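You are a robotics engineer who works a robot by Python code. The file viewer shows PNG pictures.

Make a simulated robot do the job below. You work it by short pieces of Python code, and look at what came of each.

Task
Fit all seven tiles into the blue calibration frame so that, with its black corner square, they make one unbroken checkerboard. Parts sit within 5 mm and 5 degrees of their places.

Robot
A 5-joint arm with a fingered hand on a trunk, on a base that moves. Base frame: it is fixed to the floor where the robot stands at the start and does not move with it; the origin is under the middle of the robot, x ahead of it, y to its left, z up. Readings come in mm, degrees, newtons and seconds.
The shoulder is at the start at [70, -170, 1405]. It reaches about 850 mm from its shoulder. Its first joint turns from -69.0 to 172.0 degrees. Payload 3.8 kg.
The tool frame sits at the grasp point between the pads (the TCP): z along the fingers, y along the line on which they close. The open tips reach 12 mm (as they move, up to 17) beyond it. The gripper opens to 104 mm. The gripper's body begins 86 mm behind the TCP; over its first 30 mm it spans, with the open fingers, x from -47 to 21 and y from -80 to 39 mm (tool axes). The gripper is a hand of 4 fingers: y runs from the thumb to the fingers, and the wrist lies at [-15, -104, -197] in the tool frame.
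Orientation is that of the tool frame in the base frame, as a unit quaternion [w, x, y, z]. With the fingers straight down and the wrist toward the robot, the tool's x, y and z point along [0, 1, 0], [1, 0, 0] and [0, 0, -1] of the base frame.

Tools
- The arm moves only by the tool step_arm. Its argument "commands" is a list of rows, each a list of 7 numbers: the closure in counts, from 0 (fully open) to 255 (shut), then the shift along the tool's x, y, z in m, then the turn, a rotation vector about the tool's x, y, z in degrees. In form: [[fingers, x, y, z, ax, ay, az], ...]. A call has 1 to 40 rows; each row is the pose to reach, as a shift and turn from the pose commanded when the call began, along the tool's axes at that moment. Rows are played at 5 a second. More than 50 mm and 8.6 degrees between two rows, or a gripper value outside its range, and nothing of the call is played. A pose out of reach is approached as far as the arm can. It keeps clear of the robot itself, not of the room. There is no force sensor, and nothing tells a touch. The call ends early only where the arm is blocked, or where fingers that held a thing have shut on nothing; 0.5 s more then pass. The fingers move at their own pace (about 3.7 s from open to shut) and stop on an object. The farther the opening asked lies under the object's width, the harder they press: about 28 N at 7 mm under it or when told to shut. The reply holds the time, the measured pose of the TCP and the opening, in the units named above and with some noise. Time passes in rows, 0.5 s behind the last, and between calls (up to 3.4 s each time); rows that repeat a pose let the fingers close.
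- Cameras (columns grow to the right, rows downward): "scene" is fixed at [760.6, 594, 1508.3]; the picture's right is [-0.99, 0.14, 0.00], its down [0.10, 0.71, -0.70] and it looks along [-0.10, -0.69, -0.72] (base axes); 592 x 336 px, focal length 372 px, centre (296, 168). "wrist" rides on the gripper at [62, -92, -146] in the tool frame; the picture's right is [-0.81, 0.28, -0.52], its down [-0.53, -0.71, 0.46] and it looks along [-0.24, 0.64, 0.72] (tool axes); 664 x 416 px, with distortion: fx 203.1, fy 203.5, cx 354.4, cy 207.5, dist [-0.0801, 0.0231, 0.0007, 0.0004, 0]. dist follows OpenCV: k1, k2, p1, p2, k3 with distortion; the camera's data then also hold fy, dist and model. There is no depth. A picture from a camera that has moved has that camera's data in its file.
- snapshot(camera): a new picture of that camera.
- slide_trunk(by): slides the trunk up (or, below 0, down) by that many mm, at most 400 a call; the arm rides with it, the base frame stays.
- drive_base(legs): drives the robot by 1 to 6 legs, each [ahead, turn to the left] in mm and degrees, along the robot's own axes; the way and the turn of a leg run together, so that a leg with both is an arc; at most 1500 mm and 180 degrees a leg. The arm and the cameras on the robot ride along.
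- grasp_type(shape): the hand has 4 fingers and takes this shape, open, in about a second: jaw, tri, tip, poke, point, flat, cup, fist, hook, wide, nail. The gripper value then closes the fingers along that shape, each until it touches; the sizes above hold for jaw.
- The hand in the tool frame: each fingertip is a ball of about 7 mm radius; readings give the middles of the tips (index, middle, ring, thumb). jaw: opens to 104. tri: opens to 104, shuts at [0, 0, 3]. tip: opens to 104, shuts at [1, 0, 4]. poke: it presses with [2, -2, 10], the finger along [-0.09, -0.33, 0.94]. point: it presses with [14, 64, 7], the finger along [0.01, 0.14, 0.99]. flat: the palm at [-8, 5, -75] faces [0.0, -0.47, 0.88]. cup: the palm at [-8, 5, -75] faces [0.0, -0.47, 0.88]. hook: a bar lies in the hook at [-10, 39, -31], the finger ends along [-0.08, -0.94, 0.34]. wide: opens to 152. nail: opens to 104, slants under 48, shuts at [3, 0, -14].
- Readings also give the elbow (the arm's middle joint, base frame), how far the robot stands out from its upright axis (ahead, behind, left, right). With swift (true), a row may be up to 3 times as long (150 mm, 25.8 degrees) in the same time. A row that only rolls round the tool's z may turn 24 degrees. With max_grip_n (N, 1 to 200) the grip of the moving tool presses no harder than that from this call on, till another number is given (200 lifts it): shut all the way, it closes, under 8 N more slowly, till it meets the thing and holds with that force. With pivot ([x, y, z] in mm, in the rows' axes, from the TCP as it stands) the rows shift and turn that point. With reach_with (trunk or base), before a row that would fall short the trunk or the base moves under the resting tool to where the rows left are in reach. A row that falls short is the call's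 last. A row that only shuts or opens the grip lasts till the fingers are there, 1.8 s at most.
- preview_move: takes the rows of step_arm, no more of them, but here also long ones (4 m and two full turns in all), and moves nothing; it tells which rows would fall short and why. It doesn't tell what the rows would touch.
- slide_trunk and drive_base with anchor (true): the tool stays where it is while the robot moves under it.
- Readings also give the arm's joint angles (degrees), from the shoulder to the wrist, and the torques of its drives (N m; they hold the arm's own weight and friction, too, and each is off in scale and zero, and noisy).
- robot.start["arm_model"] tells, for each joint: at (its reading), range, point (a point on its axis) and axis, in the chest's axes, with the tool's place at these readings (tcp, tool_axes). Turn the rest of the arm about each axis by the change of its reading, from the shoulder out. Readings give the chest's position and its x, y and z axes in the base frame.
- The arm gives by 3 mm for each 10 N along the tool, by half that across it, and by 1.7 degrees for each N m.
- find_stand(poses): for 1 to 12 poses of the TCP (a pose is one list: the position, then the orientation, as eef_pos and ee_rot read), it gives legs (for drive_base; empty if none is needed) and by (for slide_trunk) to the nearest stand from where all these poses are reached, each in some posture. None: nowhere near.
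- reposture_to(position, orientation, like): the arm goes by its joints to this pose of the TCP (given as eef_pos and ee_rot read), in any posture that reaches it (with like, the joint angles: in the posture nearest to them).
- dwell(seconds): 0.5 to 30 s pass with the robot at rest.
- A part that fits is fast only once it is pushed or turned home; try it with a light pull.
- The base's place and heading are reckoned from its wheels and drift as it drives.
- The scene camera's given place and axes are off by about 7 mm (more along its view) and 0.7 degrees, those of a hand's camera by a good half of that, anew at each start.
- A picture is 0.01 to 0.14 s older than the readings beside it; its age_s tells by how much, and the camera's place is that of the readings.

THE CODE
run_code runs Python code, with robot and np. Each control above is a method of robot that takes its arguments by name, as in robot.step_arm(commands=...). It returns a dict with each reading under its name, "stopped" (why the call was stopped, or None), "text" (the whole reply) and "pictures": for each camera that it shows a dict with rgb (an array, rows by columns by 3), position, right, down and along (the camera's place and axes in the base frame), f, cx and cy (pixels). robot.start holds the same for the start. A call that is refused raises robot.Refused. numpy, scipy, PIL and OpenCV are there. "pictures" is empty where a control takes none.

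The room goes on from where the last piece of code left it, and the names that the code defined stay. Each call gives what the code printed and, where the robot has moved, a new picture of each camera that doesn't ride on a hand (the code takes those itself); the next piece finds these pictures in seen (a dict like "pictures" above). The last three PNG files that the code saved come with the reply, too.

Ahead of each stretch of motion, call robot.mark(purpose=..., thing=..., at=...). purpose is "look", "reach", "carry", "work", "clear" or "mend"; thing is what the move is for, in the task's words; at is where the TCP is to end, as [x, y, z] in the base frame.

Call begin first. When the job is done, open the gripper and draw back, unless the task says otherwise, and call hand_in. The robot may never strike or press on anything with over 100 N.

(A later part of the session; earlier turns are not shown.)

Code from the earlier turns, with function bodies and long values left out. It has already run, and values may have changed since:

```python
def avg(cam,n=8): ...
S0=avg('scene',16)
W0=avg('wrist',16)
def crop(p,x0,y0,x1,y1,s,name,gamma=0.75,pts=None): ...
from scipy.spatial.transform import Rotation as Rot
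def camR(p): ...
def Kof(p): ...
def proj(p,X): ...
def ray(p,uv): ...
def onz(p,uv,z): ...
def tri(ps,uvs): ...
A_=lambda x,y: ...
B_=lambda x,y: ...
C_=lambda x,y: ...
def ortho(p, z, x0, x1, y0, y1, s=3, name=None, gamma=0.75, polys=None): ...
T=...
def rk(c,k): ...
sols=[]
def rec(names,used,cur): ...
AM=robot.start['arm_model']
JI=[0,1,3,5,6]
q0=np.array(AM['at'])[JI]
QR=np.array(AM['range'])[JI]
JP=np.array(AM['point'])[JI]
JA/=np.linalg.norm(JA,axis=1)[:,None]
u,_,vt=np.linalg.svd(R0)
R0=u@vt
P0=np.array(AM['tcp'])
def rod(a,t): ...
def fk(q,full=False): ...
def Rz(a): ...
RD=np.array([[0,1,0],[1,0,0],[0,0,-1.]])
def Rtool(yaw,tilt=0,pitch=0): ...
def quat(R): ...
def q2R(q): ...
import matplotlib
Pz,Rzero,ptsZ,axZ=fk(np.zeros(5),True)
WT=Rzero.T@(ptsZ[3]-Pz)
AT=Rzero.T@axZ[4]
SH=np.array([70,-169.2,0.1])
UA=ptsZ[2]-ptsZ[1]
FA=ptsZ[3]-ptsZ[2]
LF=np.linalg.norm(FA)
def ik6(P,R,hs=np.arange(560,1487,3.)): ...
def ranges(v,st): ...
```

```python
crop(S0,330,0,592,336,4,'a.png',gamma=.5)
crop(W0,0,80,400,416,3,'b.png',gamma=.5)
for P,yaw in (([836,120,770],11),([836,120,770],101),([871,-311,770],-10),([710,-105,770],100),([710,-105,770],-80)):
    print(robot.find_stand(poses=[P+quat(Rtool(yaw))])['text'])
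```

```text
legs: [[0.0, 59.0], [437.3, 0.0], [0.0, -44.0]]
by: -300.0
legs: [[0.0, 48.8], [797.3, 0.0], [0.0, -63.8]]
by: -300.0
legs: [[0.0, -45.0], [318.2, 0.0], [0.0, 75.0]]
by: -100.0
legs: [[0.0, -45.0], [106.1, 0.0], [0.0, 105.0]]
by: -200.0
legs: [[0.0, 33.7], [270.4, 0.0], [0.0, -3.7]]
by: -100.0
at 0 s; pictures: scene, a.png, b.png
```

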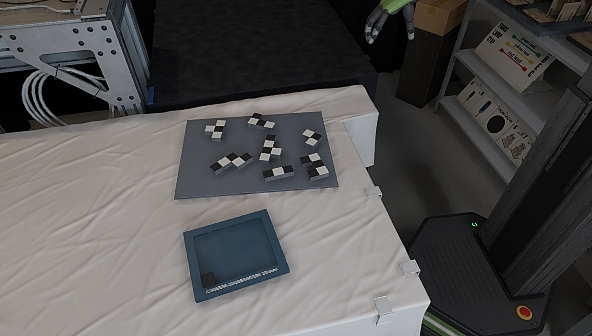

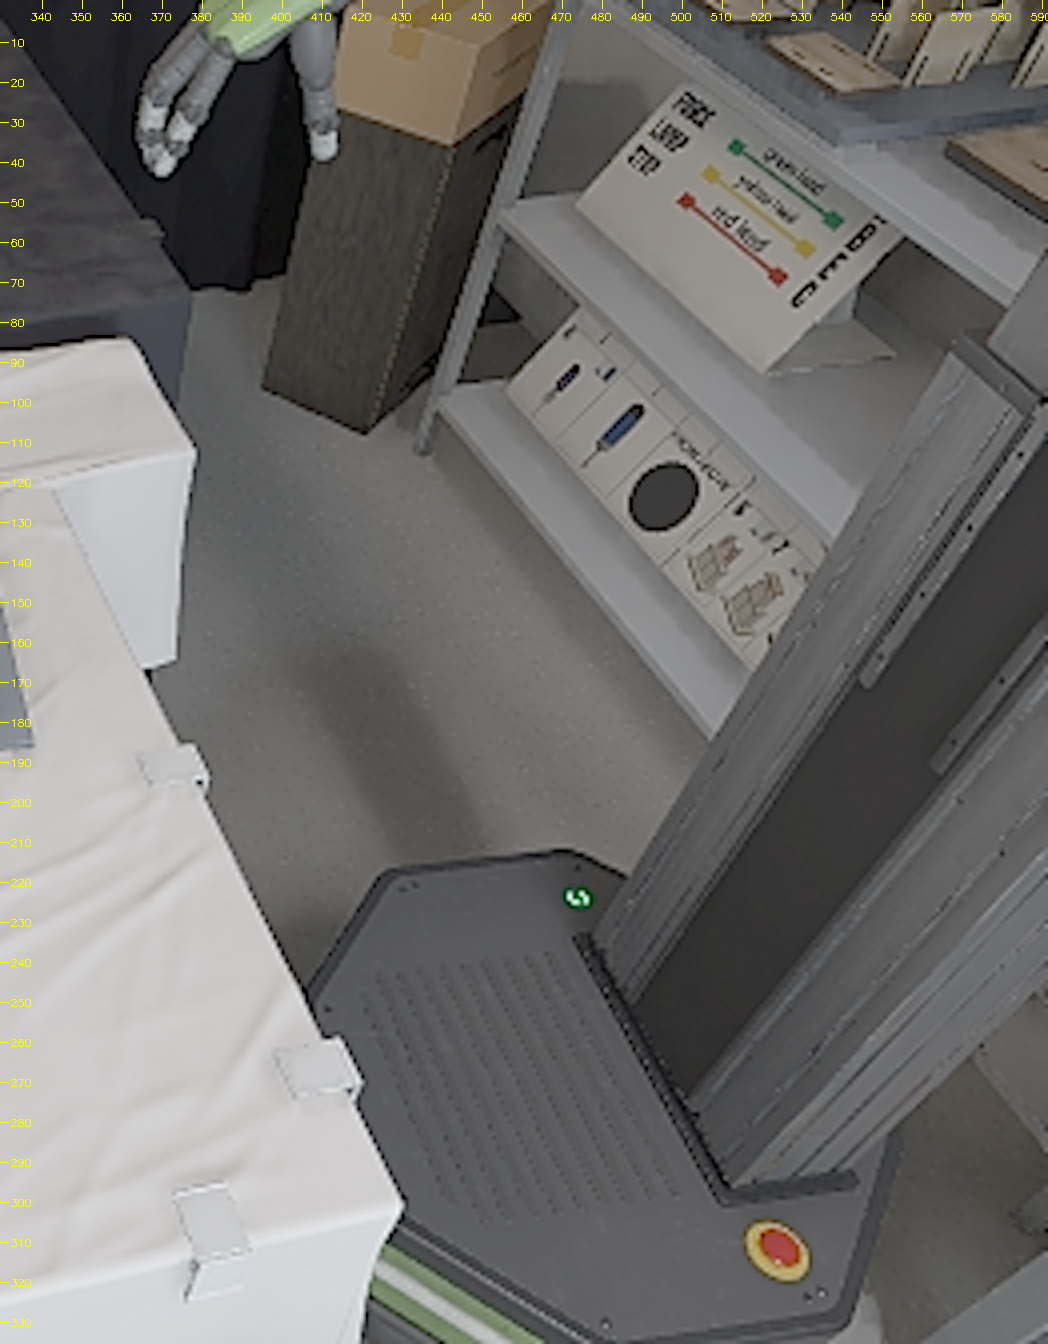

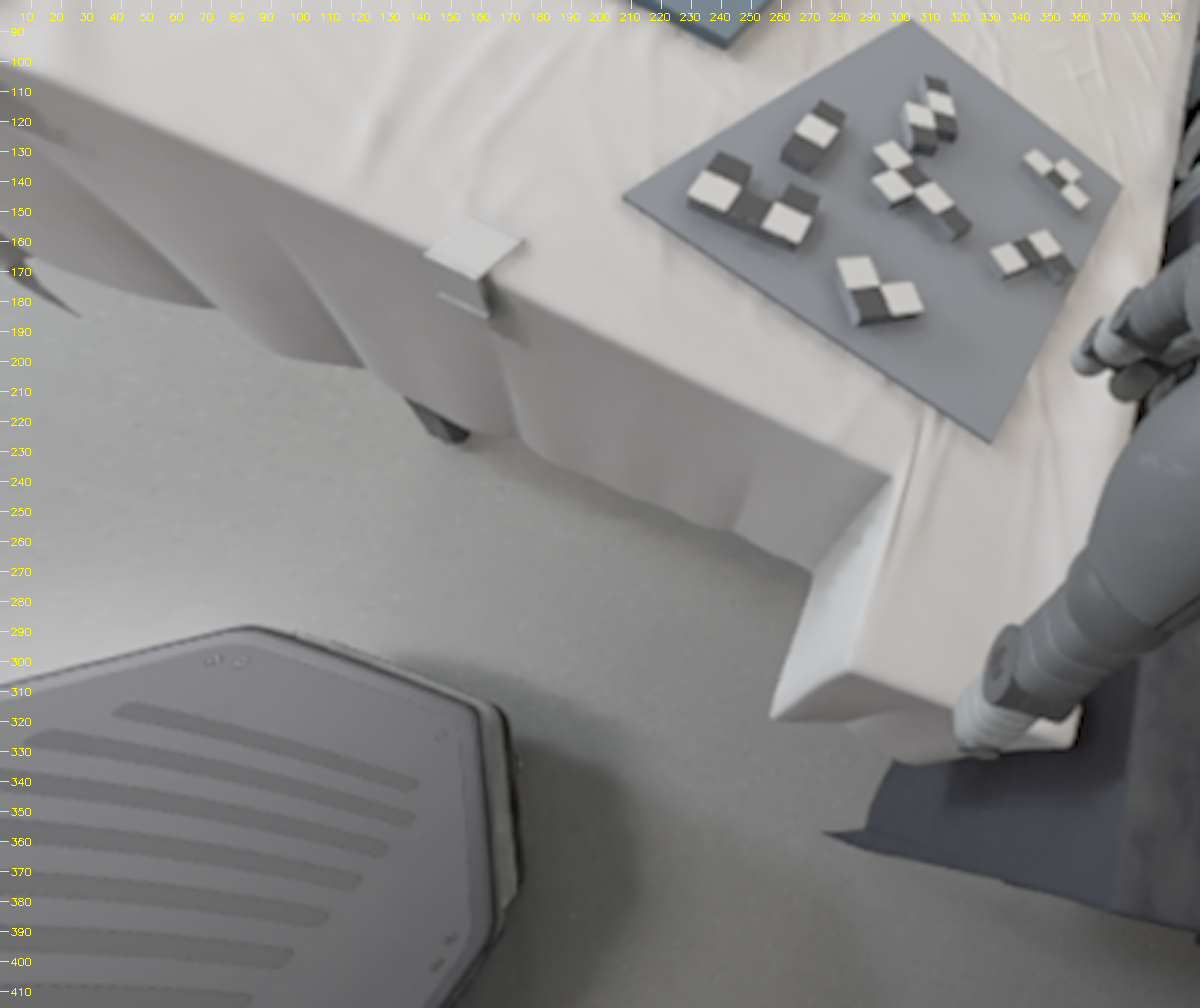

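```python
A_=lambda x,y:(330+x/4-.5,y/4-.5)
B_=lambda x,y:(x/3-.5,80+y/3-.5)
for a,b in [((328,1008),(225,660)),((408,888),(445,733)),((578,868),(445,950)),((193,452),(850,672)),((176,660),(772,718)),((50,490),(890,478)),((206,775),(478,280)),((130,338),(1075,745))]:
    print(*tri([S0,W0],[A_(*a),B_(*b)]))
for z in (300,):
    print(onz(S0,[A_(*a) for a in [(310,985),(385,872),(568,850),(900,1140),(850,1320),(600,1344),(400,1225)]],z))
    print(onz(W0,[B_(*a) for a in [(0,685),(250,627),(500,708),(522,880),(440,1005)]],z))
print('floor',onz(S0,[A_(*a) for a in [(424,452),(365,433),(262,387),(1040,1230)]],0))
print('shelf',onz(S0,[A_(*a) for a in [(440,405),(712,735)]],130))
print('leg',onz(W0,[B_(458,440)],0))
print('clamps',onz(S0,[A_(*a) for a in [(206,775),(360,1080),(403,1205),(0,1290)]],751))
```

```text
[259.96   6.49 433.95] [np.float64(30.113870700144442), np.float64(30.11387070014437)]
[ 207.32 -114.87  439.32] [np.float64(28.941173870855586), np.float64(28.941173870855486)]
[  45.71 -181.22  367.92] [np.float64(76.53035926164738), np.float64(76.53035926164733)]
[ 348.72 -352.17  745.22] [np.float64(0.8273306192471377), np.float64(0.8273306192470409)]
[ 328.2  -349.67  499.17] [np.float64(1.3961868232304515), np.float64(1.3961868232304138)]
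[ 477.08 -317.48  745.51] [np.float64(2.9131024332413733), np.float64(2.9131024332414603)]
[446.44 -23.13 735.88] [np.float64(7.889085340388667), np.float64(7.889085340388796)]
[ 362.33 -511.58  755.22] [np.float64(1.1137842685332813), np.float64(1.1137842685331876)]
[[ 239.31 -101.34  300.  ]
 [ 119.55 -216.37  300.  ]
 [ -74.56 -216.28  300.  ]
 [-212.97  120.71  300.  ]
 [ -78.75  255.92  300.  ]
 [ 127.02  245.08  300.  ]
 [ 245.48  131.16  300.  ]]
[[ 185.85  151.54  300.  ]
 [ 248.99   83.34  300.  ]
 [ 256.77 -126.2   300.  ]
 [ 147.63 -238.64  300.  ]
 [  69.69 -243.2   300.  ]]
floor [[ -429.18 -1223.5      0.  ]
 [ -352.21 -1286.73     0.  ]
 [ -224.53 -1437.95     0.  ]
 [ -536.48   115.5      0.  ]]
shelf [[ -399.11 -1177.     130.  ]
 [ -451.76  -472.77   130.  ]]
leg [[525.72 223.59   0.  ]]
clamps [[446.18  -6.69 751.  ]
 [427.56 221.32 751.  ]
 [431.99 293.85 751.  ]
 [651.   307.31 751.  ]]
at 0 s; pictures: none, as the robot has not moved
```

```python
import time
def ikN(P,yaw,hs=np.arange(900,1440,12.)):
    """vectorised, fingers straight down. returns margin,q,h"""
    N=len(P); c,s=np.cos(np.radians(yaw)),np.sin(np.radians(yaw))
    X=np.c_[-s,c,0*c];Y=np.c_[c,s,0*c];Z=np.tile([0,0,-1.],(N,1))
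    W=P+X*WT[0]+Y*WT[1]+Z*WT[2]; a=Y*AT[1]+Z*AT[2]
    D=np.repeat((W-SH)[:,None,:],len(hs),1); D[:,:,2]-=hs
    def ev(D,a,sg,br):
        n=np.cross(a,D); n=sg*n/np.linalg.norm(n,axis=-1)[...,None]
        c2=-n[...,1]; s2=br*np.sqrt(np.clip(1-c2*c2,1e-12,1)); s1=-n[...,0]/s2; c1=n[...,2]/s2
        E=np.stack([c1*UA[0]-s1*UA[2]*c2,UA[2]*s2,s1*UA[0]+c1*UA[2]*c2],-1)
        return np.linalg.norm(D-E,axis=-1)-LF,s1,c1,s2,c2,E,n
    best=np.full(N,-99.);bq=np.zeros((N,5));bh=np.zeros(N)
    ang=lambda u,v,n:np.degrees(np.arctan2((np.cross(u,v)*n).sum(-1),(u*v).sum(-1)))
    for sg in(1,-1):
        for br in(1,):
            f=ev(D,a[:,None,:],sg,br)[0]
            I,J=np.where(f[:,:-1]*f[:,1:]<0)
            if not len(I): continue
            t=(f[I,J]/(f[I,J]-f[I,J+1]))[:,None]; d=D[I,J]*(1-t)+D[I,J+1]*t
            slope=np.abs(f[I,J]-f[I,J+1])/(hs[1]-hs[0])
            ff,s1,c1,s2,c2,E,n=ev(d,a[I],sg,br)
            dn=np.c_[s1*c2,-s2,-c1*c2]
            off=np.degrees(np.arctan2(-FA[0],-FA[2]))
            q3=ang(dn,d-E,n)+off; q4=(ang(dn,a[I],n)-q3+180)%360-180
            q5=ang(-n,X[I],a[I])
            q=np.c_[np.degrees(np.arctan2(s1,c1)),np.degrees(np.arctan2(s2,c2)),q3,q4,q5]
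            h=W[I,2]-d[:,2]
            m=np.minimum(q-QR[:,0],QR[:,1]-q).min(1)
            m=np.minimum.reduce([m,q3-20,q[:,1]-8,(E[:,2]+h-860)/3,slope*100-10])
            m[np.abs(ff)>2]=-99
            o=np.argsort(m); I,m,q,h=I[o],m[o],q[o],h[o]; k=m>best[I]
            best[I[k]]=m[k];bq[I[k]]=q[k];bh[I[k]]=h[k]
    return best,bq,bh
print(ikN(np.array([[400,-500,770.]]),np.array([20.])),ik6(np.array([400,-500,770.]),Rtool(20)))
TP=np.array([(651,307),(430,296),(426,221),(434,78),(444,-7),(477,-317),(328,-350),(345,-515),(300,-530),(300,-1100)],float)
def dtab(B):
    d=np.full(len(B),1e9)
    for a,b in zip(TP[:-1],TP[1:]):
        t=np.clip((B-a)@(b-a)/((b-a)@(b-a)),0,1); d=np.minimum(d,np.linalg.norm(B-a-t[:,None]*(b-a),axis=1))
    return d
G=np.array([(x,y,H) for x in (0,40,80,110) for y in range(-400,451,25) for H in range(-30,136,5)],float)
G=G[dtab(G[:,:2])>315]
def feas(P,yaw,G=G):
    c,s=np.cos(np.radians(G[:,2])),np.sin(np.radians(G[:,2])); dx=P[0]-G[:,0];dy=P[1]-G[:,1]
    return ikN(np.c_[c*dx+s*dy,-s*dx+c*dy,np.full(len(G),772.)],yaw-G[:,2])
PITCH=27.5; FR=np.array([836.5,120,11.5])
def R2(a): return Rz(a)[:2,:2]
def cellxy(i,j): return FR[:2]+R2(FR[2])@(np.array([i-2.5,j-2])*PITCH)
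SOL={n:q[:3] for n,q in sols[0].items()}
t0=time.time();print(len(G))
FE={}
for n,t in T.items():
    k,i,j=SOL[n]; com=np.mean(t['c'],0)
    pk=np.array(t['pose'][:2])+R2(t['pose'][2])@com*PITCH; pl=cellxy(*(np.array([i,j])+rk(com,k)))
    rot=FR[2]+90*k-t['pose'][2]
    for y in (11.5,101.5,-78.5):
      for ex in ([0,180] if n=='I' else [0]):
        a=feas(pk,y-rot+ex)[0];b=feas(pl,y)[0]; FE[n,y,ex]=(a,b)
        m=np.minimum(a,b)
        print(n,'place',y,'pick',round((y-rot+ex+180)%360-180),'npick',(a>4).sum(),'nplace',(b>4).sum(),'both',(m>4).sum(),G[m.argmax()],round(m.max()))
print(time.time()-t0)
```

```text
(array([13.24]), array([[-52.76,  99.14,  86.71,  15.33,  83.13]]), array([1177.7])) [(array([-52.76,  99.14,  86.71,  15.33,  83.14]), np.float64(1177.7027478590353), array([ 130.82, -504.47, 1186.9 ]))]
3740
U place 11.5 pick 103 npick 507 nplace 292 both 16 [ 0. 50. 35.] 8
U place 101.5 pick -167 npick 1 nplace 108 both 0 [ 110. -100.   75.] -31
U place -78.5 pick 13 npick 991 nplace 63 both 19 [110. 300.  45.] 18
I place 11.5 pick -80 npick 241 nplace 677 both 89 [ 110. -100.   60.] 19
I place 11.5 pick 100 npick 485 nplace 677 both 88 [   0. -175.   55.] 16
I place 101.5 pick 10 npick 892 nplace 442 both 237 [ 110. -100.   65.] 16
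I place 101.5 pick -170 npick 0 nplace 442 both 0 [ 80. 250.  35.] -8
I place -78.5 pick -170 npick 0 nplace 156 both 0 [110. 325.  40.] -10
I place -78.5 pick 10 npick 892 nplace 156 both 135 [110. 150.  55.] 26
V place 11.5 pick 138 npick 51 nplace 584 both 0 [   0. -300.   90.] -5
V place 101.5 pick -132 npick 79 nplace 431 both 0 [110. 425.  40.] -28
V place -78.5 pick 48 npick 970 nplace 133 both 12 [110.  25.  65.] 9
Y place 11.5 pick 73 npick 557 nplace 355 both 34 [ 40. -75.  45.] 13
Y place 101.5 pick 163 npick 0 nplace 111 both 0 [80. 50. 65.] -18
Y place -78.5 pick -17 npick 354 nplace 72 both 42 [110. 100.  60.] 20
N place 11.5 pick 35 npick 478 nplace 230 both 11 [ 110. -100.   45.] 10
N place 101.5 pick 125 npick 0 nplace 20 both 0 [   0. -400.  -30.] -99
N place -78.5 pick -55 npick 133 nplace 56 both 0 [110. 375.  40.] -2
L place 11.5 pick 64 npick 317 nplace 107 both 10 [ 110. -100.   50.] 11
L place 101.5 pick 154 npick 0 nplace 0 both 0 [   0. -400.  -30.] -99
L place -78.5 pick -26 npick 185 nplace 37 both 5 [110. 100.  65.] 7
T place 11.5 pick -100 npick 4 nplace 554 both 1 [110. -75.  50.] 5
T place 101.5 pick -10 npick 26 nplace 220 both 8 [110.  50.  75.] 8
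T place -78.5 pick 170 npick 0 nplace 124 both 0 [   0. -400.  -30.] -99
1.341008186340332
at 0 s; pictures: none, as the robot has not moved
```

```python
robot.mark(purpose='reach',thing='first tile',at=[366,-338,1014])
r=robot.grasp_type(shape='tri'); print(r['text']); ST=r
W1=avg('wrist',8); S1=avg('scene',4)
crop(W1,280,120,520,360,4,'a.png',gamma=.5); crop(S1,340,0,440,70,8,'b.png',gamma=.5)
```

```text
clock: 0.9
eef_pos: [365.9, -338.2, 1014.3]
ee_rot: [0.0, 0.707, 0.707, 0.0]
grip_width: 102.2
shape: tri
fingertips: [[9.3, 57.3, 3.6], [-9.2, 58.9, 4.1], [-25.2, -7.1, -50.2], [-0.3, -59.0, 1.9]]
joint angles: [-53.0, 101.2, 0.0, 128.3, 0.0, -38.4, 101.2]
joint torques: [6.58, 4.97, 0.14, 1.19, 0.06, -0.03, 0.06]
elbow: [138.7, -503.4, 1420.2]
trunk travel left (down, up): [-857.0, 83.0]
robot x, y, heading: [-1.4, 0.3, -0.2]
stands out: [442.0, 272.0, 309.0, 577.0]
chest position: [-0.2, 0.3, 1403.9]
chest axes: [[1.0, 0.0, 0.0], [0.0, 1.0, 0.0003], [0.0, -0.0003, 1.0]]
wrist noise 5.988166034403425 [0. 0. 0.]
scene noise 1.0815918556352622 [0. 0. 0.]
at 1 s; pictures: scene, a.png, b.png
```

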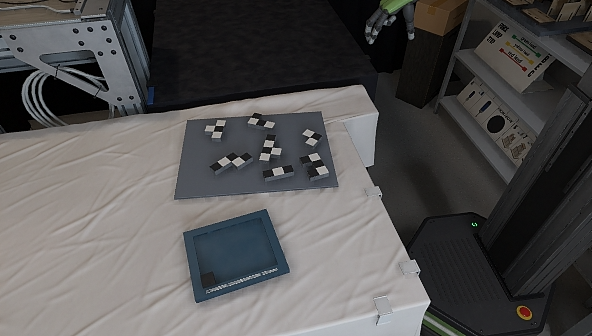

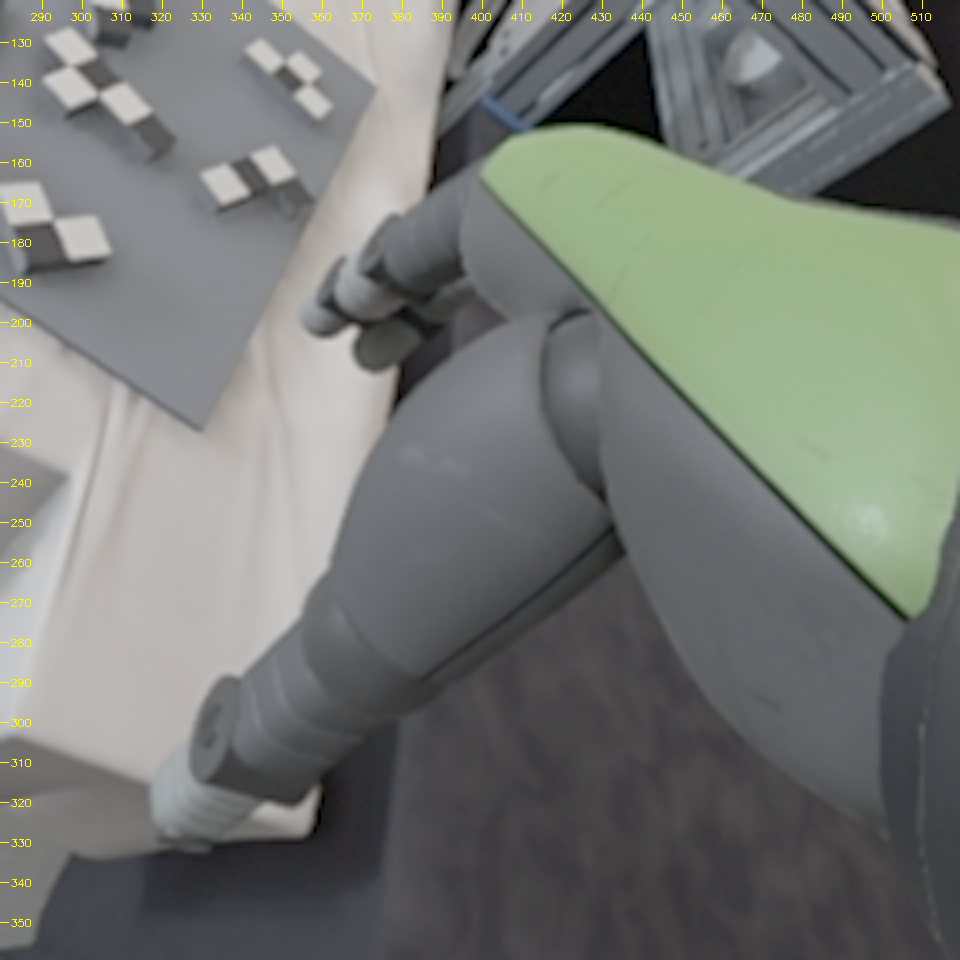

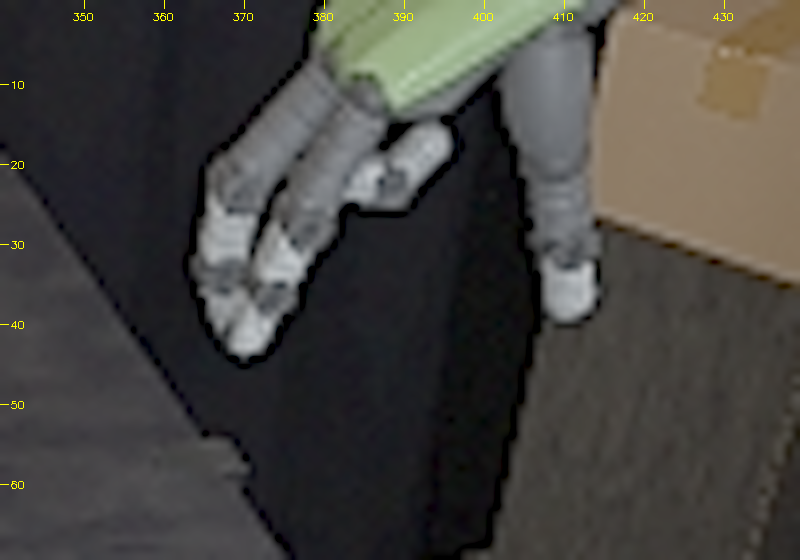

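```python
OWN={c:n for n,q in sols[0].items() for c in q[3]}; OWN[(5,4)]='#'
XS=np.array([20,50,80,110,135]);YS=np.arange(-400,451,25);HS=np.arange(-10,126,5)
G=np.array([(x,y,H) for x in XS for y in YS for H in HS],float); GOK=dtab(G[:,:2])>312
GR=[]
for n,t in T.items():
    k,i0,j0=SOL[n]; cells=sols[0][n][3]; com=np.mean(list(cells),0)
    for d,y in (((1,0),0),((0,1),90),((0,-1),-90)):
        d=np.array(d); e=np.array([-d[1],d[0]])
        for c in cells:
            c=np.array(c)
            if tuple(c-d) in cells: continue
            w=1
            while tuple(c+w*d) in cells: w+=1
            if w>3: continue
            for off in (-.5,-.17,0,.17,.5):
                cov=lambda r:range(int(np.floor(off-r/PITCH+.5)),int(np.floor(off+r/PITCH+.5))+1)
                if not all(tuple(c+(w-1)*d+m*e) in cells for m in cov(12.5)): continue
                if not all(tuple(c+m*e) in cells for m in cov(4)): continue
                need={OWN.get(tuple(c+w*d+m*e)) for m in cov(18)}|{OWN.get(tuple(c-d+m*e)) for m in cov(9)}
                need-={None}
                if n in need or '#' in need: continue
                g=c+(w-1)/2*d+off*e
                if any(q['n']==n and q['y']==y and np.allclose(q['g'],g) for q in GR): continue
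                for kk,ii,jj in ([(1,0,1),(3,0,3)] if n=='I' else [SOL[n]]):
                    loc=np.array(rk(g-[ii,jj],-kk))
                    pk=np.array(t['pose'][:2])+R2(t['pose'][2])@loc*PITCH
                    py=(t['pose'][2]+y-90*kk+180)%360-180
                    a=np.where(GOK,feas(pk,py,G)[0],-99);b=np.where(GOK,feas(cellxy(*g),FR[2]+y,G)[0],-99)
                    GR.append(dict(n=n,y=y,g=g,w=w,need=need,k=kk,loc=loc,pk=pk,py=py,a=a,b=b,cx=(com-g)@e*PITCH,cy=(com-g)@d*PITCH))
for i,q in enumerate(GR):
    if (q['a']>5).any() and (q['b']>5).any():
        print(i,q['n'],'y',q['y'],'g',q['g'],'w',q['w'],'need',''.join(sorted(q['need'])),'py',q['py'],'com %.0f %.0f'%(q['cx'],q['cy']),(q['a']>5).sum(),(q['b']>5).sum(),((q['a']>5)&(q['b']>5)).sum())
```

```text
0 U y 90 g [3.17 4.  ] w 1 need Y py -167 com 5 -11 2 108 0
1 U y 90 g [3. 4.] w 1 need Y py -167 com 0 -11 1 129 0
3 U y 90 g [4.  3.5] w 2 need Y py -167 com 28 3 2 29 0
4 U y 90 g [3.83 3.5 ] w 2 need Y py -167 com 23 3 1 40 0
5 U y 90 g [2.17 3.5 ] w 2 need Y py -167 com -23 3 1 224 0
7 U y -90 g [4.  3.5] w 2 need LY py 13 com -28 -3 943 50 12
8 U y -90 g [2.  3.5] w 2 need Y py 13 com 28 -3 974 104 34
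9 I y 0 g [0. 1.] w 1 need TY py -80 com 28 0 276 714 98
10 I y 0 g [0. 1.] w 1 need TY py 100 com 28 0 424 714 82
11 I y 0 g [0.   1.17] w 1 need TY py -80 com 23 0 278 713 102
12 I y 0 g [0.   1.17] w 1 need TY py 100 com 23 0 434 713 86
13 I y 0 g [0.  1.5] w 1 need TY py -80 com 14 0 265 710 93
14 I y 0 g [0.  1.5] w 1 need TY py 100 com 14 0 450 710 93
15 I y 0 g [0.   1.83] w 1 need TY py -80 com 5 0 260 696 96
16 I y 0 g [0.   1.83] w 1 need TY py 100 com 5 0 465 696 94
17 I y 0 g [0. 2.] w 1 need TVY py -80 com 0 0 256 706 102
18 I y 0 g [0. 2.] w 1 need TVY py 100 com 0 0 471 706 101
19 I y 0 g [0.   2.17] w 1 need VY py -80 com -5 0 252 709 104
20 I y 0 g [0.   2.17] w 1 need VY py 100 com -5 0 474 709 101
21 I y 0 g [0.  2.5] w 1 need VY py -80 com -14 0 239 693 95
22 I y 0 g [0.  2.5] w 1 need VY py 100 com -14 0 475 693 96
23 I y 0 g [0.   2.83] w 1 need VY py -80 com -23 0 223 671 92
24 I y 0 g [0.   2.83] w 1 need VY py 100 com -23 0 478 671 95
25 I y 0 g [0. 3.] w 1 need VY py -80 com -28 0 219 680 93
26 I y 0 g [0. 3.] w 1 need VY py 100 com -28 0 493 680 96
27 I y 90 g [0. 2.] w 3 need TV py 10 com 0 0 892 525 278
30 I y -90 g [0. 2.] w 3 need TV py 10 com 0 0 892 178 156
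31 V y 0 g [1. 3.] w 1 need IUY py 138 com 18 -9 38 585 0
32 V y 0 g [1.   3.17] w 1 need IU py 138 com 14 -9 38 583 0
33 V y 0 g [0.5  3.83] w 2 need U py 138 com -4 5 32 621 0
34 V y 0 g [0.5 4. ] w 2 need U py 138 com -9 5 30 617 0
35 V y 90 g [1.  3.5] w 2 need Y py -132 com 9 5 87 419 0
36 V y 90 g [0.83 3.5 ] w 2 need Y py -132 com 4 5 82 451 0
37 V y 90 g [0.17 4.  ] w 1 need I py -132 com -14 -9 80 604 0
38 V y 90 g [0. 4.] w 1 need I py -132 com -18 -9 76 639 0
39 V y -90 g [1.  3.5] w 2 need IY py 48 com -9 -5 958 139 16
45 Y y -90 g [1. 2.] w 1 need INTV py -17 com 44 -6 331 139 48
46 Y y -90 g [1.17 2.  ] w 1 need NTV py -17 com 39 -6 334 131 45
47 Y y -90 g [1.5 2. ] w 1 need NTUV py -17 com 30 -6 333 117 42
48 Y y -90 g [3.83 2.  ] w 1 need LNU py -17 com -34 -6 350 52 26
49 Y y -90 g [4. 2.] w 1 need LNU py -17 com -38 -6 343 51 27
50 Y y -90 g [2.83 2.5 ] w 2 need NU py -17 com -6 8 396 86 43
51 Y y -90 g [3.  2.5] w 2 need LNU py -17 com -11 8 394 83 42
52 Y y -90 g [3.17 2.5 ] w 2 need LNU py -17 com -16 8 382 74 36
53 Y y -90 g [1.83 2.  ] w 1 need NTU py -17 com 21 -6 341 113 40
54 Y y -90 g [2. 2.] w 1 need NTU py -17 com 17 -6 339 106 37
55 Y y -90 g [2.17 2.  ] w 1 need NU py -17 com 12 -6 339 97 37
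56 N y 0 g [4. 0.] w 3 need T py 35 com 11 -17 449 151 12
59 N y 90 g [2.17 1.  ] w 1 need TY py 125 com -34 -16 11 147 0
60 N y 90 g [2. 1.] w 1 need TY py 125 com -38 -16 12 164 0
61 N y 90 g [3.  0.5] w 2 need Y py 125 com -11 -3 4 56 0
62 N y 90 g [2.83 0.5 ] w 2 need Y py 125 com -16 -3 5 66 0
65 N y -90 g [3.83 0.  ] w 1 need L py -55 com -12 -11 112 45 0
66 N y -90 g [4. 0.] w 1 need L py -55 com -17 -11 113 33 0
67 N y -90 g [4.17 0.  ] w 1 need L py -55 com -21 -11 98 27 0
68 N y -90 g [4.5 0. ] w 1 need L py -55 com -30 -11 101 32 0
69 N y -90 g [3.  0.5] w 2 need Y py -55 com 11 3 158 61 0
70 N y -90 g [3.17 0.5 ] w 2 need Y py -55 com 6 3 149 60 0
71 N y -90 g [4.83 0.  ] w 1 need L py -55 com -39 -11 99 29 0
72 N y -90 g [5. 0.] w 1 need L py -55 com -44 -11 90 19 0
73 L y 0 g [5.  2.5] w 1 need UY py 64 com -21 -7 414 99 16
74 L y 0 g [5.   2.83] w 1 need U py 64 com -30 -7 446 101 16
75 L y 0 g [5. 3.] w 1 need U py 64 com -34 -7 462 105 20
76 L y 0 g [4.5 1. ] w 2 need N py 64 com 21 7 260 137 18
77 L y 0 g [4.5  1.17] w 2 need N py 64 com 16 7 273 135 16
78 L y 0 g [5.   1.83] w 1 need Y py 64 com -2 -7 342 95 16
79 L y 0 g [5. 2.] w 1 need Y py 64 com -7 -7 362 97 17
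80 L y 0 g [5.   2.17] w 1 need Y py 64 com -12 -7 381 102 14
81 L y -90 g [4. 1.] w 1 need NY py -26 com 21 -21 140 46 1
82 L y -90 g [4.17 1.  ] w 1 need NY py -26 com 16 -21 139 34 2
83 T y 0 g [1. 0.] w 3 need N py -100 com 7 0 8 588 3
84 T y 90 g [1.  0.5] w 2 need IY py -10 com 0 -7 13 276 4
at 1 s; pictures: none, as the robot has not moved
```

```python
shp=(len(XS),len(YS),len(HS))
def spread(C):
    C=C.reshape(shp)
    dH=np.abs(HS[:,None]-HS[None,:])
    turn=(C[:,:,:,None]+(0.5+dH/60)[None,None]).min(2)
    L=np.array([(x,y) for x in XS for y in YS],float); dL=np.linalg.norm(L[:,None]-L[None],axis=2)
    t2=np.minimum(turn,C+.5).reshape(-1,len(HS))
    mv=(t2[:,None,:]+(1+dL/300)[:,:,None]).min(0).reshape(shp)
    return np.minimum.reduce([C,turn,mv]).ravel()
def tcost(g):
    dH=np.abs(G[:,2]-G[g,2]); dL=np.linalg.norm(G[:,:2]-G[g,:2],axis=1)
    return np.where((dH==0)&(dL==0),0,.5+dH/60+np.where(dL>0,1+dL/300,0))
pen=lambda m:np.where(m>5,np.clip(12-m,0,9)*.08,1e3)
def plan(filt):
    names=list(T)
    D={frozenset():1.5+np.abs(G[:,2])/60+np.linalg.norm(G[:,:2],axis=1)/300}; SP={}
    import itertools
    gc=lambda q:abs(q['cx'])/60+abs(q['cy'])/100
    ok=lambda q,S:filt(q) and q['n'] not in S and ((len(S)==6) if q['n']=='Y' else not(q['need']&S))
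    for sz in range(7):
        for S in [S for S in D if len(S)==sz]:
            SP[S]=spread(D[S])
            for q in GR:
                if ok(q,S) and (q['a']>5).any() and (q['b']>5).any():
                    C=spread(SP[S]+pen(q['a']))+pen(q['b'])+gc(q); S2=S|{q['n']}
                    D[S2]=np.minimum(D.get(S2,1e9),C)
    S=frozenset(names); g=D[S].argmin(); print('cost',D[S][g]); out=[]
    while S:
        best=None
        for i,q in enumerate(GR):
            S0_=S-{q['n']}
            if q['n'] in S and S0_ in D and ok(q,S0_):
                c=SP[S0_]+pen(q['a'])+tcost(g); ga=c.argmin(); v=c[ga]+pen(q['b'])[g]+gc(q)
                if best is None or v<best[0]: best=(v,i,ga,S0_)
        v,i,ga,S=best; out.append((i,ga,g)); g=(D[S]+tcost(ga)).argmin()
    for i,ga,gb in out[::-1]:
        q=GR[i]; print(i,q['n'],q['y'],q['g'],q['w'],'py',q['py'],G[ga],round(q['a'][ga]),G[gb],round(q['b'][gb]),feas(q['pk'],q['py'],G[ga:ga+1])[1:],feas(cellxy(*q['g']),FR[2]+q['y'],G[gb:gb+1])[1:])
plan(lambda q:True)
plan(lambda q:q['w']<3)
for i in (8,15,19,20,39,50,56,79,83,84):
    q=GR[i]; m=np.minimum(q['a'],q['b']); print(i,q['n'],[tuple(int(v) for v in G[g])+(int(m[g]),) for g in np.where((m>5)&(G[:,0]>100))[0]])
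```

```text
cost 8.997777724353522
33 V 0 [0.5  3.83] 2 py 138 [ 135. -100.   20.] 6 [ 135. -100.   60.] 19 (array([[-58.99, 140.89,  99.37,  48.02,  32.69]]), array([1109.43])) (array([[ 15.51,  27.22,  82.64, -72.81,  47.09]]), array([1234.41]))
15 I 0 [0.   1.83] 1 py -80 [ 135. -100.   60.] 19 [ 135. -100.   60.] 20 (array([[  6.24,  27.48,  50.38, -83.41, 130.34]]), array([1423.36])) (array([[  7.49,  28.11,  73.39, -56.45,  50.92]]), array([1323.7]))
77 L 0 [4.5  1.17] 2 py 64 [ 135. -100.   60.] 12 [ 135. -100.   45.] 12 (array([[-54.19,  65.  ,  43.81,  48.85,  61.78]]), array([1274.67])) (array([[ 43.91,  19.78,  57.14, -68.23,  23.9 ]]), array([1146.01]))
83 T 0 [1. 0.] 3 py -100 [ 135. -100.   45.] 14 [ 135. -100.   45.] 12 (array([[ 37.76,  46.33,  33.6 , -95.09, 108.16]]), array([1193.4])) (array([[ 20.3 ,  19.79,  75.23, -64.07,  31.85]]), array([1255.18]))
70 N -90 [3.17 0.5 ] 2 py -55 [ 135. -100.   45.] 19 [110. 225.  50.] 14 (array([[ 14.96,  38.52,  78.47, -96.35,  88.72]]), array([1212.88])) (array([[ 30.67,  43.53,  33.78, -80.63, 100.16]]), array([1255.28]))
8 U -90 [2.  3.5] 2 py 13 [110. 225.  50.] 11 [110. 225.  50.] 18 (array([[-34.07,  42.71,  31.46,  26.26,  69.01]]), array([1417.85])) (array([[ 22.15,  38.2 ,  56.14, -96.54, 107.86]]), array([1255.55]))
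50 Y -90 [2.83 2.5 ] 2 py -17 [110. 225.  50.] 12 [110. 225.  50.] 22 (array([[-53.85,  63.08,  52.66,  -1.07, 119.07]]), array([1303.53])) (array([[ 26.63,  40.78,  48.66, -92.52, 104.02]]), array([1240.95]))
cost 11.006530833935525
78 L 0 [5.   1.83] 1 py 64 [110.   0.  35.] 11 [110.   0.  35.] 7 (array([[-54.99,  95.29,  55.23,  51.8 ,  71.66]]), array([1142.55])) (array([[ 54.03,  14.68,  28.33, -47.13,  14.32]]), array([1200.21]))
69 N -90 [3.  0.5] 2 py -55 [110.   0.  35.] 22 [110.   0.  65.] 14 (array([[ 22.44,  39.19,  75.73, -93.48,  76.04]]), array([1169.72])) (array([[  35.62,   44.25,   40.92, -100.05,  109.52]]), array([1190.68]))
84 T 90 [1.  0.5] 2 py -10 [110.   0.  85.] 11 [110.   0.  50.] 21 (array([[110.3 , 118.56,  31.44, -78.4 , -30.42]]), array([925.46])) (array([[-45.15, 122.29,  65.88,  57.98,  82.16]]), array([983.24]))
19 I 0 [0.   2.17] 1 py -80 [110.   0.  50.] 23 [110.   0.  50.] 15 (array([[  6.13,  31.48,  56.04, -84.06, 120.36]]), array([1385.77])) (array([[ 14.61,  22.79,  50.25, -35.52,  38.53]]), array([1396.12]))
36 V 90 [0.83 3.5 ] 2 py -132 [110.   0.  25.] 13 [110. 100.  45.] 19 (array([[  15.04,   20.54,   54.5 , -102.42,  145.73]]), array([1383.88])) (array([[-41.93, 126.56,  71.94,  56.73,  83.18]]), array([961.02]))
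8 U -90 [2.  3.5] 2 py 13 [110. 100.  45.] 31 [110. 100.  60.] 13 (array([[-34.92,  41.32,  65.87,  -4.75,  64.12]]), array([1424.45])) (array([[  26.93,   38.14,   51.99, -101.77,  113.81]]), array([1239.82]))
50 Y -90 [2.83 2.5 ] 2 py -17 [110. 100.  60.] 19 [110. 100.  60.] 17 (array([[-41.02,  48.78,  50.88, -12.1 , 109.44]]), array([1389.95])) (array([[ 30.44,  40.91,  45.08, -97.58, 110.25]]), array([1228.4]))
8 U [(110, 225, 50, 11), (110, 250, 50, 8), (110, 275, 45, 16), (110, 300, 45, 14), (110, 325, 40, 13), (110, 325, 45, 9), (110, 350, 40, 16), (110, 375, 35, 8), (110, 375, 40, 10), (110, 400, 35, 14), (110, 425, 35, 7), (110, 450, 30, 7), (135, 400, 35, 14), (135, 425, 30, 12), (135, 425, 35, 7), (135, 450, 30, 9)]
15 I [(110, -125, 55, 7), (110, -125, 60, 19), (110, -100, 55, 16), (110, -100, 60, 19), (110, -75, 50, 5), (110, -75, 55, 17), (110, -50, 50, 14), (110, -50, 55, 17), (110, -25, 45, 5), (110, -25, 50, 14), (110, -25, 55, 17), (110, 0, 45, 12), (110, 0, 50, 14), (110, 25, 40, 6), (110, 275, 20, 6), (110, 275, 25, 5), (110, 300, 20, 7), (110, 300, 25, 6), (110, 300, 30, 5), (110, 325, 15, 6), (110, 325, 20, 8), (110, 325, 25, 6), (110, 350, 15, 10), (110, 350, 20, 8), (110, 350, 25, 6), (110, 375, 15, 10), (110, 375, 20, 9), (110, 400, 10, 7), (110, 400, 15, 11), (110, 400, 20, 5), (110, 425, 10, 10), (110, 425, 15, 11), (110, 450, 10, 13), (110, 450, 15, 6), (135, -100, 55, 13), (135, -100, 60, 19), (135, -75, 55, 17), (135, 400, 10, 10), (135, 400, 15, 11), (135, 425, 10, 13), (135, 425, 15, 11), (135, 450, 5, 7), (135, 450, 10, 13)]
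19 I [(110, -125, 55, 7), (110, -125, 60, 19), (110, -100, 55, 16), (110, -100, 60, 19), (110, -75, 50, 5), (110, -75, 55, 17), (110, -50, 50, 14), (110, -50, 55, 17), (110, -25, 45, 5), (110, -25, 50, 14), (110, -25, 55, 17), (110, 0, 45, 12), (110, 0, 50, 14), (110, 25, 40, 5), (110, 25, 45, 12), (110, 50, 40, 8), (110, 275, 20, 5), (110, 300, 20, 7), (110, 300, 25, 5), (110, 300, 30, 5), (110, 325, 15, 5), (110, 325, 20, 7), (110, 325, 25, 6), (110, 350, 15, 8), (110, 350, 20, 8), (110, 350, 25, 7), (110, 375, 15, 10), (110, 375, 20, 9), (110, 400, 10, 7), (110, 400, 15, 11), (110, 400, 20, 7), (110, 425, 10, 10), (110, 425, 15, 11), (110, 450, 10, 12), (110, 450, 15, 8), (135, -100, 55, 14), (135, -100, 60, 19), (135, -75, 55, 17), (135, 400, 10, 9), (135, 400, 15, 11), (135, 400, 20, 5), (135, 425, 10, 13), (135, 425, 15, 11), (135, 450, 5, 5), (135, 450, 10, 13), (135, 450, 15, 5)]
20 I [(110, -125, 55, 8), (110, -125, 60, 7), (110, -125, 65, 6), (110, -125, 70, 5), (110, -125, 75, 5), (110, -100, 50, 9), (110, -100, 55, 7), (110, -100, 60, 6), (110, -100, 65, 5), (110, -75, 50, 8), (110, -75, 55, 6), (110, -75, 60, 5), (110, -50, 45, 9), (110, -50, 50, 6), (110, -50, 55, 5), (110, -25, 40, 9), (110, -25, 45, 7), (110, -25, 50, 5), (110, 0, 35, 6), (110, 0, 40, 8), (110, 0, 45, 6), (110, 25, 35, 6), (110, 25, 40, 7), (110, 25, 45, 5), (110, 50, 35, 6), (110, 50, 40, 6), (135, -100, 55, 6), (135, -100, 60, 5), (135, -75, 50, 7), (135, -75, 55, 5)]
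39 V [(110, 50, 65, 5), (110, 75, 60, 7), (110, 100, 60, 10), (110, 150, 55, 11), (110, 175, 55, 5), (110, 200, 50, 10), (110, 250, 45, 6)]
50 Y [(110, 100, 60, 17), (110, 125, 60, 16), (110, 150, 55, 15), (110, 150, 60, 9), (110, 175, 55, 16), (110, 200, 50, 11), (110, 200, 55, 15), (110, 225, 50, 12), (110, 225, 55, 7), (110, 250, 45, 5), (110, 250, 50, 12), (110, 275, 45, 9), (110, 275, 50, 12), (110, 300, 45, 9), (110, 300, 50, 6), (110, 325, 40, 6), (110, 325, 45, 8), (110, 350, 40, 6), (110, 350, 45, 8), (110, 375, 40, 6), (135, 400, 35, 6), (135, 400, 40, 6), (135, 425, 35, 5)]
56 N [(110, -125, 45, 9), (110, -100, 40, 9), (110, -75, 40, 7), (110, -50, 35, 6), (135, -100, 40, 8), (135, -100, 45, 10), (135, -75, 40, 8)]
79 L [(110, -125, 55, 6), (110, -100, 50, 10), (110, -75, 45, 10), (110, -25, 40, 8), (110, 0, 35, 6), (135, -100, 50, 10), (135, -75, 45, 9), (135, -75, 50, 8)]
83 T [(110, -125, 50, 7), (135, -100, 45, 11), (135, -75, 45, 7)]
84 T [(110, -50, 95, 7), (110, -25, 90, 10), (110, 0, 85, 9), (110, 25, 80, 8)]
at 1 s; pictures: none, as the robot has not moved
```

```python
for loc in ((140,-100),(135,-60),(128,-20)):
    print(loc,dtab(np.array([loc],float)))
    GG=np.array([(loc[0],loc[1],H) for H in range(-10,120,2)],float)
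    for i in (39,33,36,15,16,77,78,83,84,56,69,70,8,50,55):
        q=GR[i]; a=feas(q['pk'],q['py'],GG); b=feas(cellxy(*q['g']),FR[2]+q['y'],GG)
        print(' ',i,q['n'],'pick',ranges(GG[a[0]>5,2],2),'(%d)'%a[0].max(),'| place',ranges(GG[b[0]>5,2],2),'(%d)'%b[0].max(),b[1][b[0].argmax()],round(b[2][b[0].argmax()]))
```

```text
(140, -100) [312.14]
  39 V pick 10..58 (20) | place 76..78 (10) [  34.37   36.31   40.62 -104.67  125.69] 1243
  33 V pick 20..20 (6) | place 58..82 (26) [  4.13  34.14  49.81 -39.33  68.46] 1403
  36 V pick 32..32 (6) | place 60..110 (22) [-43.67 123.87  77.02  40.44  93.75] 1002
  15 I pick 54..60 (19) | place 50..76 (26) [ -1.51  34.46  51.2  -34.94  70.03] 1420
  16 I pick 32..62 80..100 (21) | place 50..76 (26) [ -1.51  34.46  51.2  -34.94  70.03] 1420
  77 L pick 14..70 88..88 (22) | place 44..52 (14) [ 40.35  22.3   36.84 -45.95  28.71] 1267
  78 L pick 14..72 90..90 (22) | place 48..54 (14) [ 43.36  23.6   34.8  -47.26  28.92] 1247
  83 T pick 44..46 (15) | place 42..62 112..118 (19) [ 14.9   27.27  41.85 -31.47  47.38] 1408
  84 T pick 88..88 108..108 (5) | place 54..102 (21) [-44.03 123.22  74.67  46.2   88.24] 1000
  56 N pick 28..84 102..108 (20) | place 40..48 (12) [ 38.84  20.07  36.46 -43.03  26.37] 1288
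  69 N pick 42..60 (29) | place 72..74 (11) [ 38.37  43.31  31.48 -97.58 116.66] 1215
  70 N pick 44..60 (29) | place 74..74 (12) [ 38.91  44.17  32.97 -99.46 115.73] 1201
  8 U pick 28..48 (27) | place 78..80 (10) [  38.61   40.64   35.98 -104.36  122.26] 1209
  50 Y pick 28..58 76..76 (35) | place 78..78 (12) [  40.53   44.02   32.06 -101.86  118.65] 1194
  55 Y pick 24..54 74..74 (34) | place 74..76 (10) [ 37.34  40.31  30.99 -97.38 121.29] 1241
(135, -60) [312.87]
  39 V pick 6..58 (20) | place 72..76 (15) [ 32.04  35.21  35.82 -97.01 125.69] 1285
  33 V pick  (4) | place 52..78 (25) [  2.65  33.85  47.04 -34.22  67.62] 1419
  36 V pick 28..28 (7) | place 56..106 (22) [-42.8  124.94  77.77  42.59  91.83] 993
  15 I pick 50..56 (20) | place 46..70 106..106 (24) [  0.06  32.71  51.39 -33.11  63.89] 1422
  16 I pick 30..54 82..96 (19) | place 46..70 106..106 (24) [  0.06  32.71  51.39 -33.11  63.89] 1422
  77 L pick 14..64 82..82 (21) | place 40..44 (11) [ 42.46  19.14  33.95 -43.43  23.7 ] 1271
  78 L pick 14..68 86..86 (22) | place 42..46 (12) [ 44.79  20.41  33.86 -46.02  24.28] 1248
  83 T pick 42..44 (8) | place 36..54 100..108 (18) [-42.78  44.14  38.46  -7.95 121.86] 1399
  84 T pick 102..102 (6) | place 50..100 (22) [-42.9  124.87  73.89  50.01  86.94] 982
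  56 N pick 24..80 100..102 (19) | place 34..40 (8) [ 42.77  16.9   28.73 -37.6   20.76] 1297
  69 N pick 38..56 (29) | place 68..72 (15) [ 35.78  42.11  35.3  -97.33 115.32] 1224
  70 N pick 40..56 (29) | place 70..72 (15) [ 36.41  42.92  36.56 -99.06 114.4 ] 1210
  8 U pick 34..44 (29) | place 74..76 (11) [  35.31   38.99   39.74 -103.53  121.43] 1226
  50 Y pick 22..50 66..68 (33) | place 74..76 (14) [  37.6    42.15   34.65 -100.18  117.94] 1214
  55 Y pick 18..46 50..50 60..60 64..66 (32) | place 70..74 (15) [ 34.21  39.    35.38 -97.29 120.14] 1252
(128, -20) [315.35]
  39 V pick 2..58 (21) | place 68..72 (16) [ 28.76  34.75  42.2  -98.72 123.87] 1284
  33 V pick  (2) | place 46..70 116..118 (24) [  4.5   32.01  46.6  -32.08  61.41] 1422
  36 V pick 26..26 (10) | place 52..104 (21) [-44.55 122.48  77.34  43.25  87.38] 1015
  15 I pick 46..54 (22) | place 38..58 96..96 (29) [-35.01  43.97  49.4  -19.04 109.11] 1421
  16 I pick 26..50 84..92 (20) | place 38..58 96..96 (29) [-35.01  43.97  49.4  -19.04 109.11] 1421
  77 L pick 16..58 (19) | place 34..36 (6) [ 45.03  14.69  37.41 -47.66  17.33] 1241
  78 L pick 14..62 (21) | place 36..40 (7) [ 46.96  15.96  40.14 -52.61  18.18] 1208
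  83 T pick  (4) | place 34..40 92..100 (18) [-42.35  46.73  44.04  -9.63 116.6 ] 1393
  84 T pick 92..92 (7) | place 48..96 (21) [-44.48 123.13  72.04  52.19  83.17] 995
  56 N pick 22..76 96..98 (17) | place 112..114 (5) [-60.93  50.73  29.5   10.65 141.32] 1279
  69 N pick 36..52 (30) | place 66..68 (16) [ 33.86  41.85  40.38 -98.79 112.99] 1218
  70 N pick 36..52 (30) | place 66..68 (14) [  34.61   42.68   41.61 -100.58  112.02] 1204
  8 U pick 18..40 (16) | place 70..74 (14) [ 33.53  38.21  34.73 -96.1  121.04] 1263
  50 Y pick 14..40 58..64 (30) | place 70..72 (14) [  35.16   41.34   39.13 -100.7   116.19] 1217
  55 Y pick 10..32 36..36 52..62 (35) | place 66..70 (16) [ 31.65  38.57  40.81 -98.61 118.13] 1250
at 1 s; pictures: none, as the robot has not moved
```

```python
loc=(138,-88)
GG=np.array([(loc[0],loc[1],H) for H in range(30,90,1)],float)
for i in (78,39,15,83,69,8,50):
    q=GR[i]; a=feas(q['pk'],q['py'],GG); b=feas(cellxy(*q['g']),FR[2]+q['y'],GG)
    print(' ',i,q['n'],'pick',ranges(GG[a[0]>5,2],1),'(%d)'%a[0].max(),'| place',ranges(GG[b[0]>5,2],1),'(%d)'%b[0].max())
robot.mark(purpose='reach',thing='L-shaped tile',at=[745,-323,800])
a=np.degrees(np.arctan2(loc[1],loc[0]))
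r=robot.drive_base(legs=[[0,a],[float(np.hypot(*loc)),0],[0,49.5-a]]); print(r['text']); ST=r
W2=avg('wrist',10); S2=avg('scene',6)
crop(W2,0,0,664,416,2,'a.png')
```

```text
78 L pick 30..71 88..89 (14) | place 46..52 (14)
  39 V pick 30..58 (20) | place 74..78 (15)
  15 I pick 52..59 (20) | place 49..76 (26)
  83 T pick 43..46 (13) | place 40..60 (18)
  69 N pick 41..60 (29) | place 71..74 (14)
  8 U pick 30..46 (29) | place 76..79 (11)
  50 Y pick 30..55 60..63 73..73 (35) | place 76..78 (11)
clock: 7.7
eef_pos: [627.8, -15.8, 1013.0]
ee_rot: [0.0, 0.333, 0.943, 0.0]
grip_width: 102.2
shape: tri
fingertips: [[9.3, 57.3, 3.6], [-9.2, 58.9, 4.1], [-24.9, -7.4, -55.2], [1.0, -60.6, 2.0]]
joint angles: [-53.0, 101.1, 0.0, 128.4, 0.0, -38.4, 101.1]
joint torques: [5.99, 5.21, 0.26, 0.74, 0.05, 0.01, 0.04]
elbow: [613.9, -292.2, 1422.7]
trunk travel left (down, up): [-857.0, 83.0]
robot x, y, heading: [133.8, -85.7, 51.0]
stands out: [442.0, 272.0, 309.0, 577.0]
chest position: [135.9, -87.6, 1404.1]
chest axes: [[0.6285, 0.7778, 0.0], [-0.7778, 0.6285, 0.0003], [0.0002, -0.0002, 1.0]]
wrist noise 2.188450343191673 [0. 0. 0.]
scene noise 1.0811818406840008 [0. 0. 0.]
at 8 s; pictures: scene, a.png
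```

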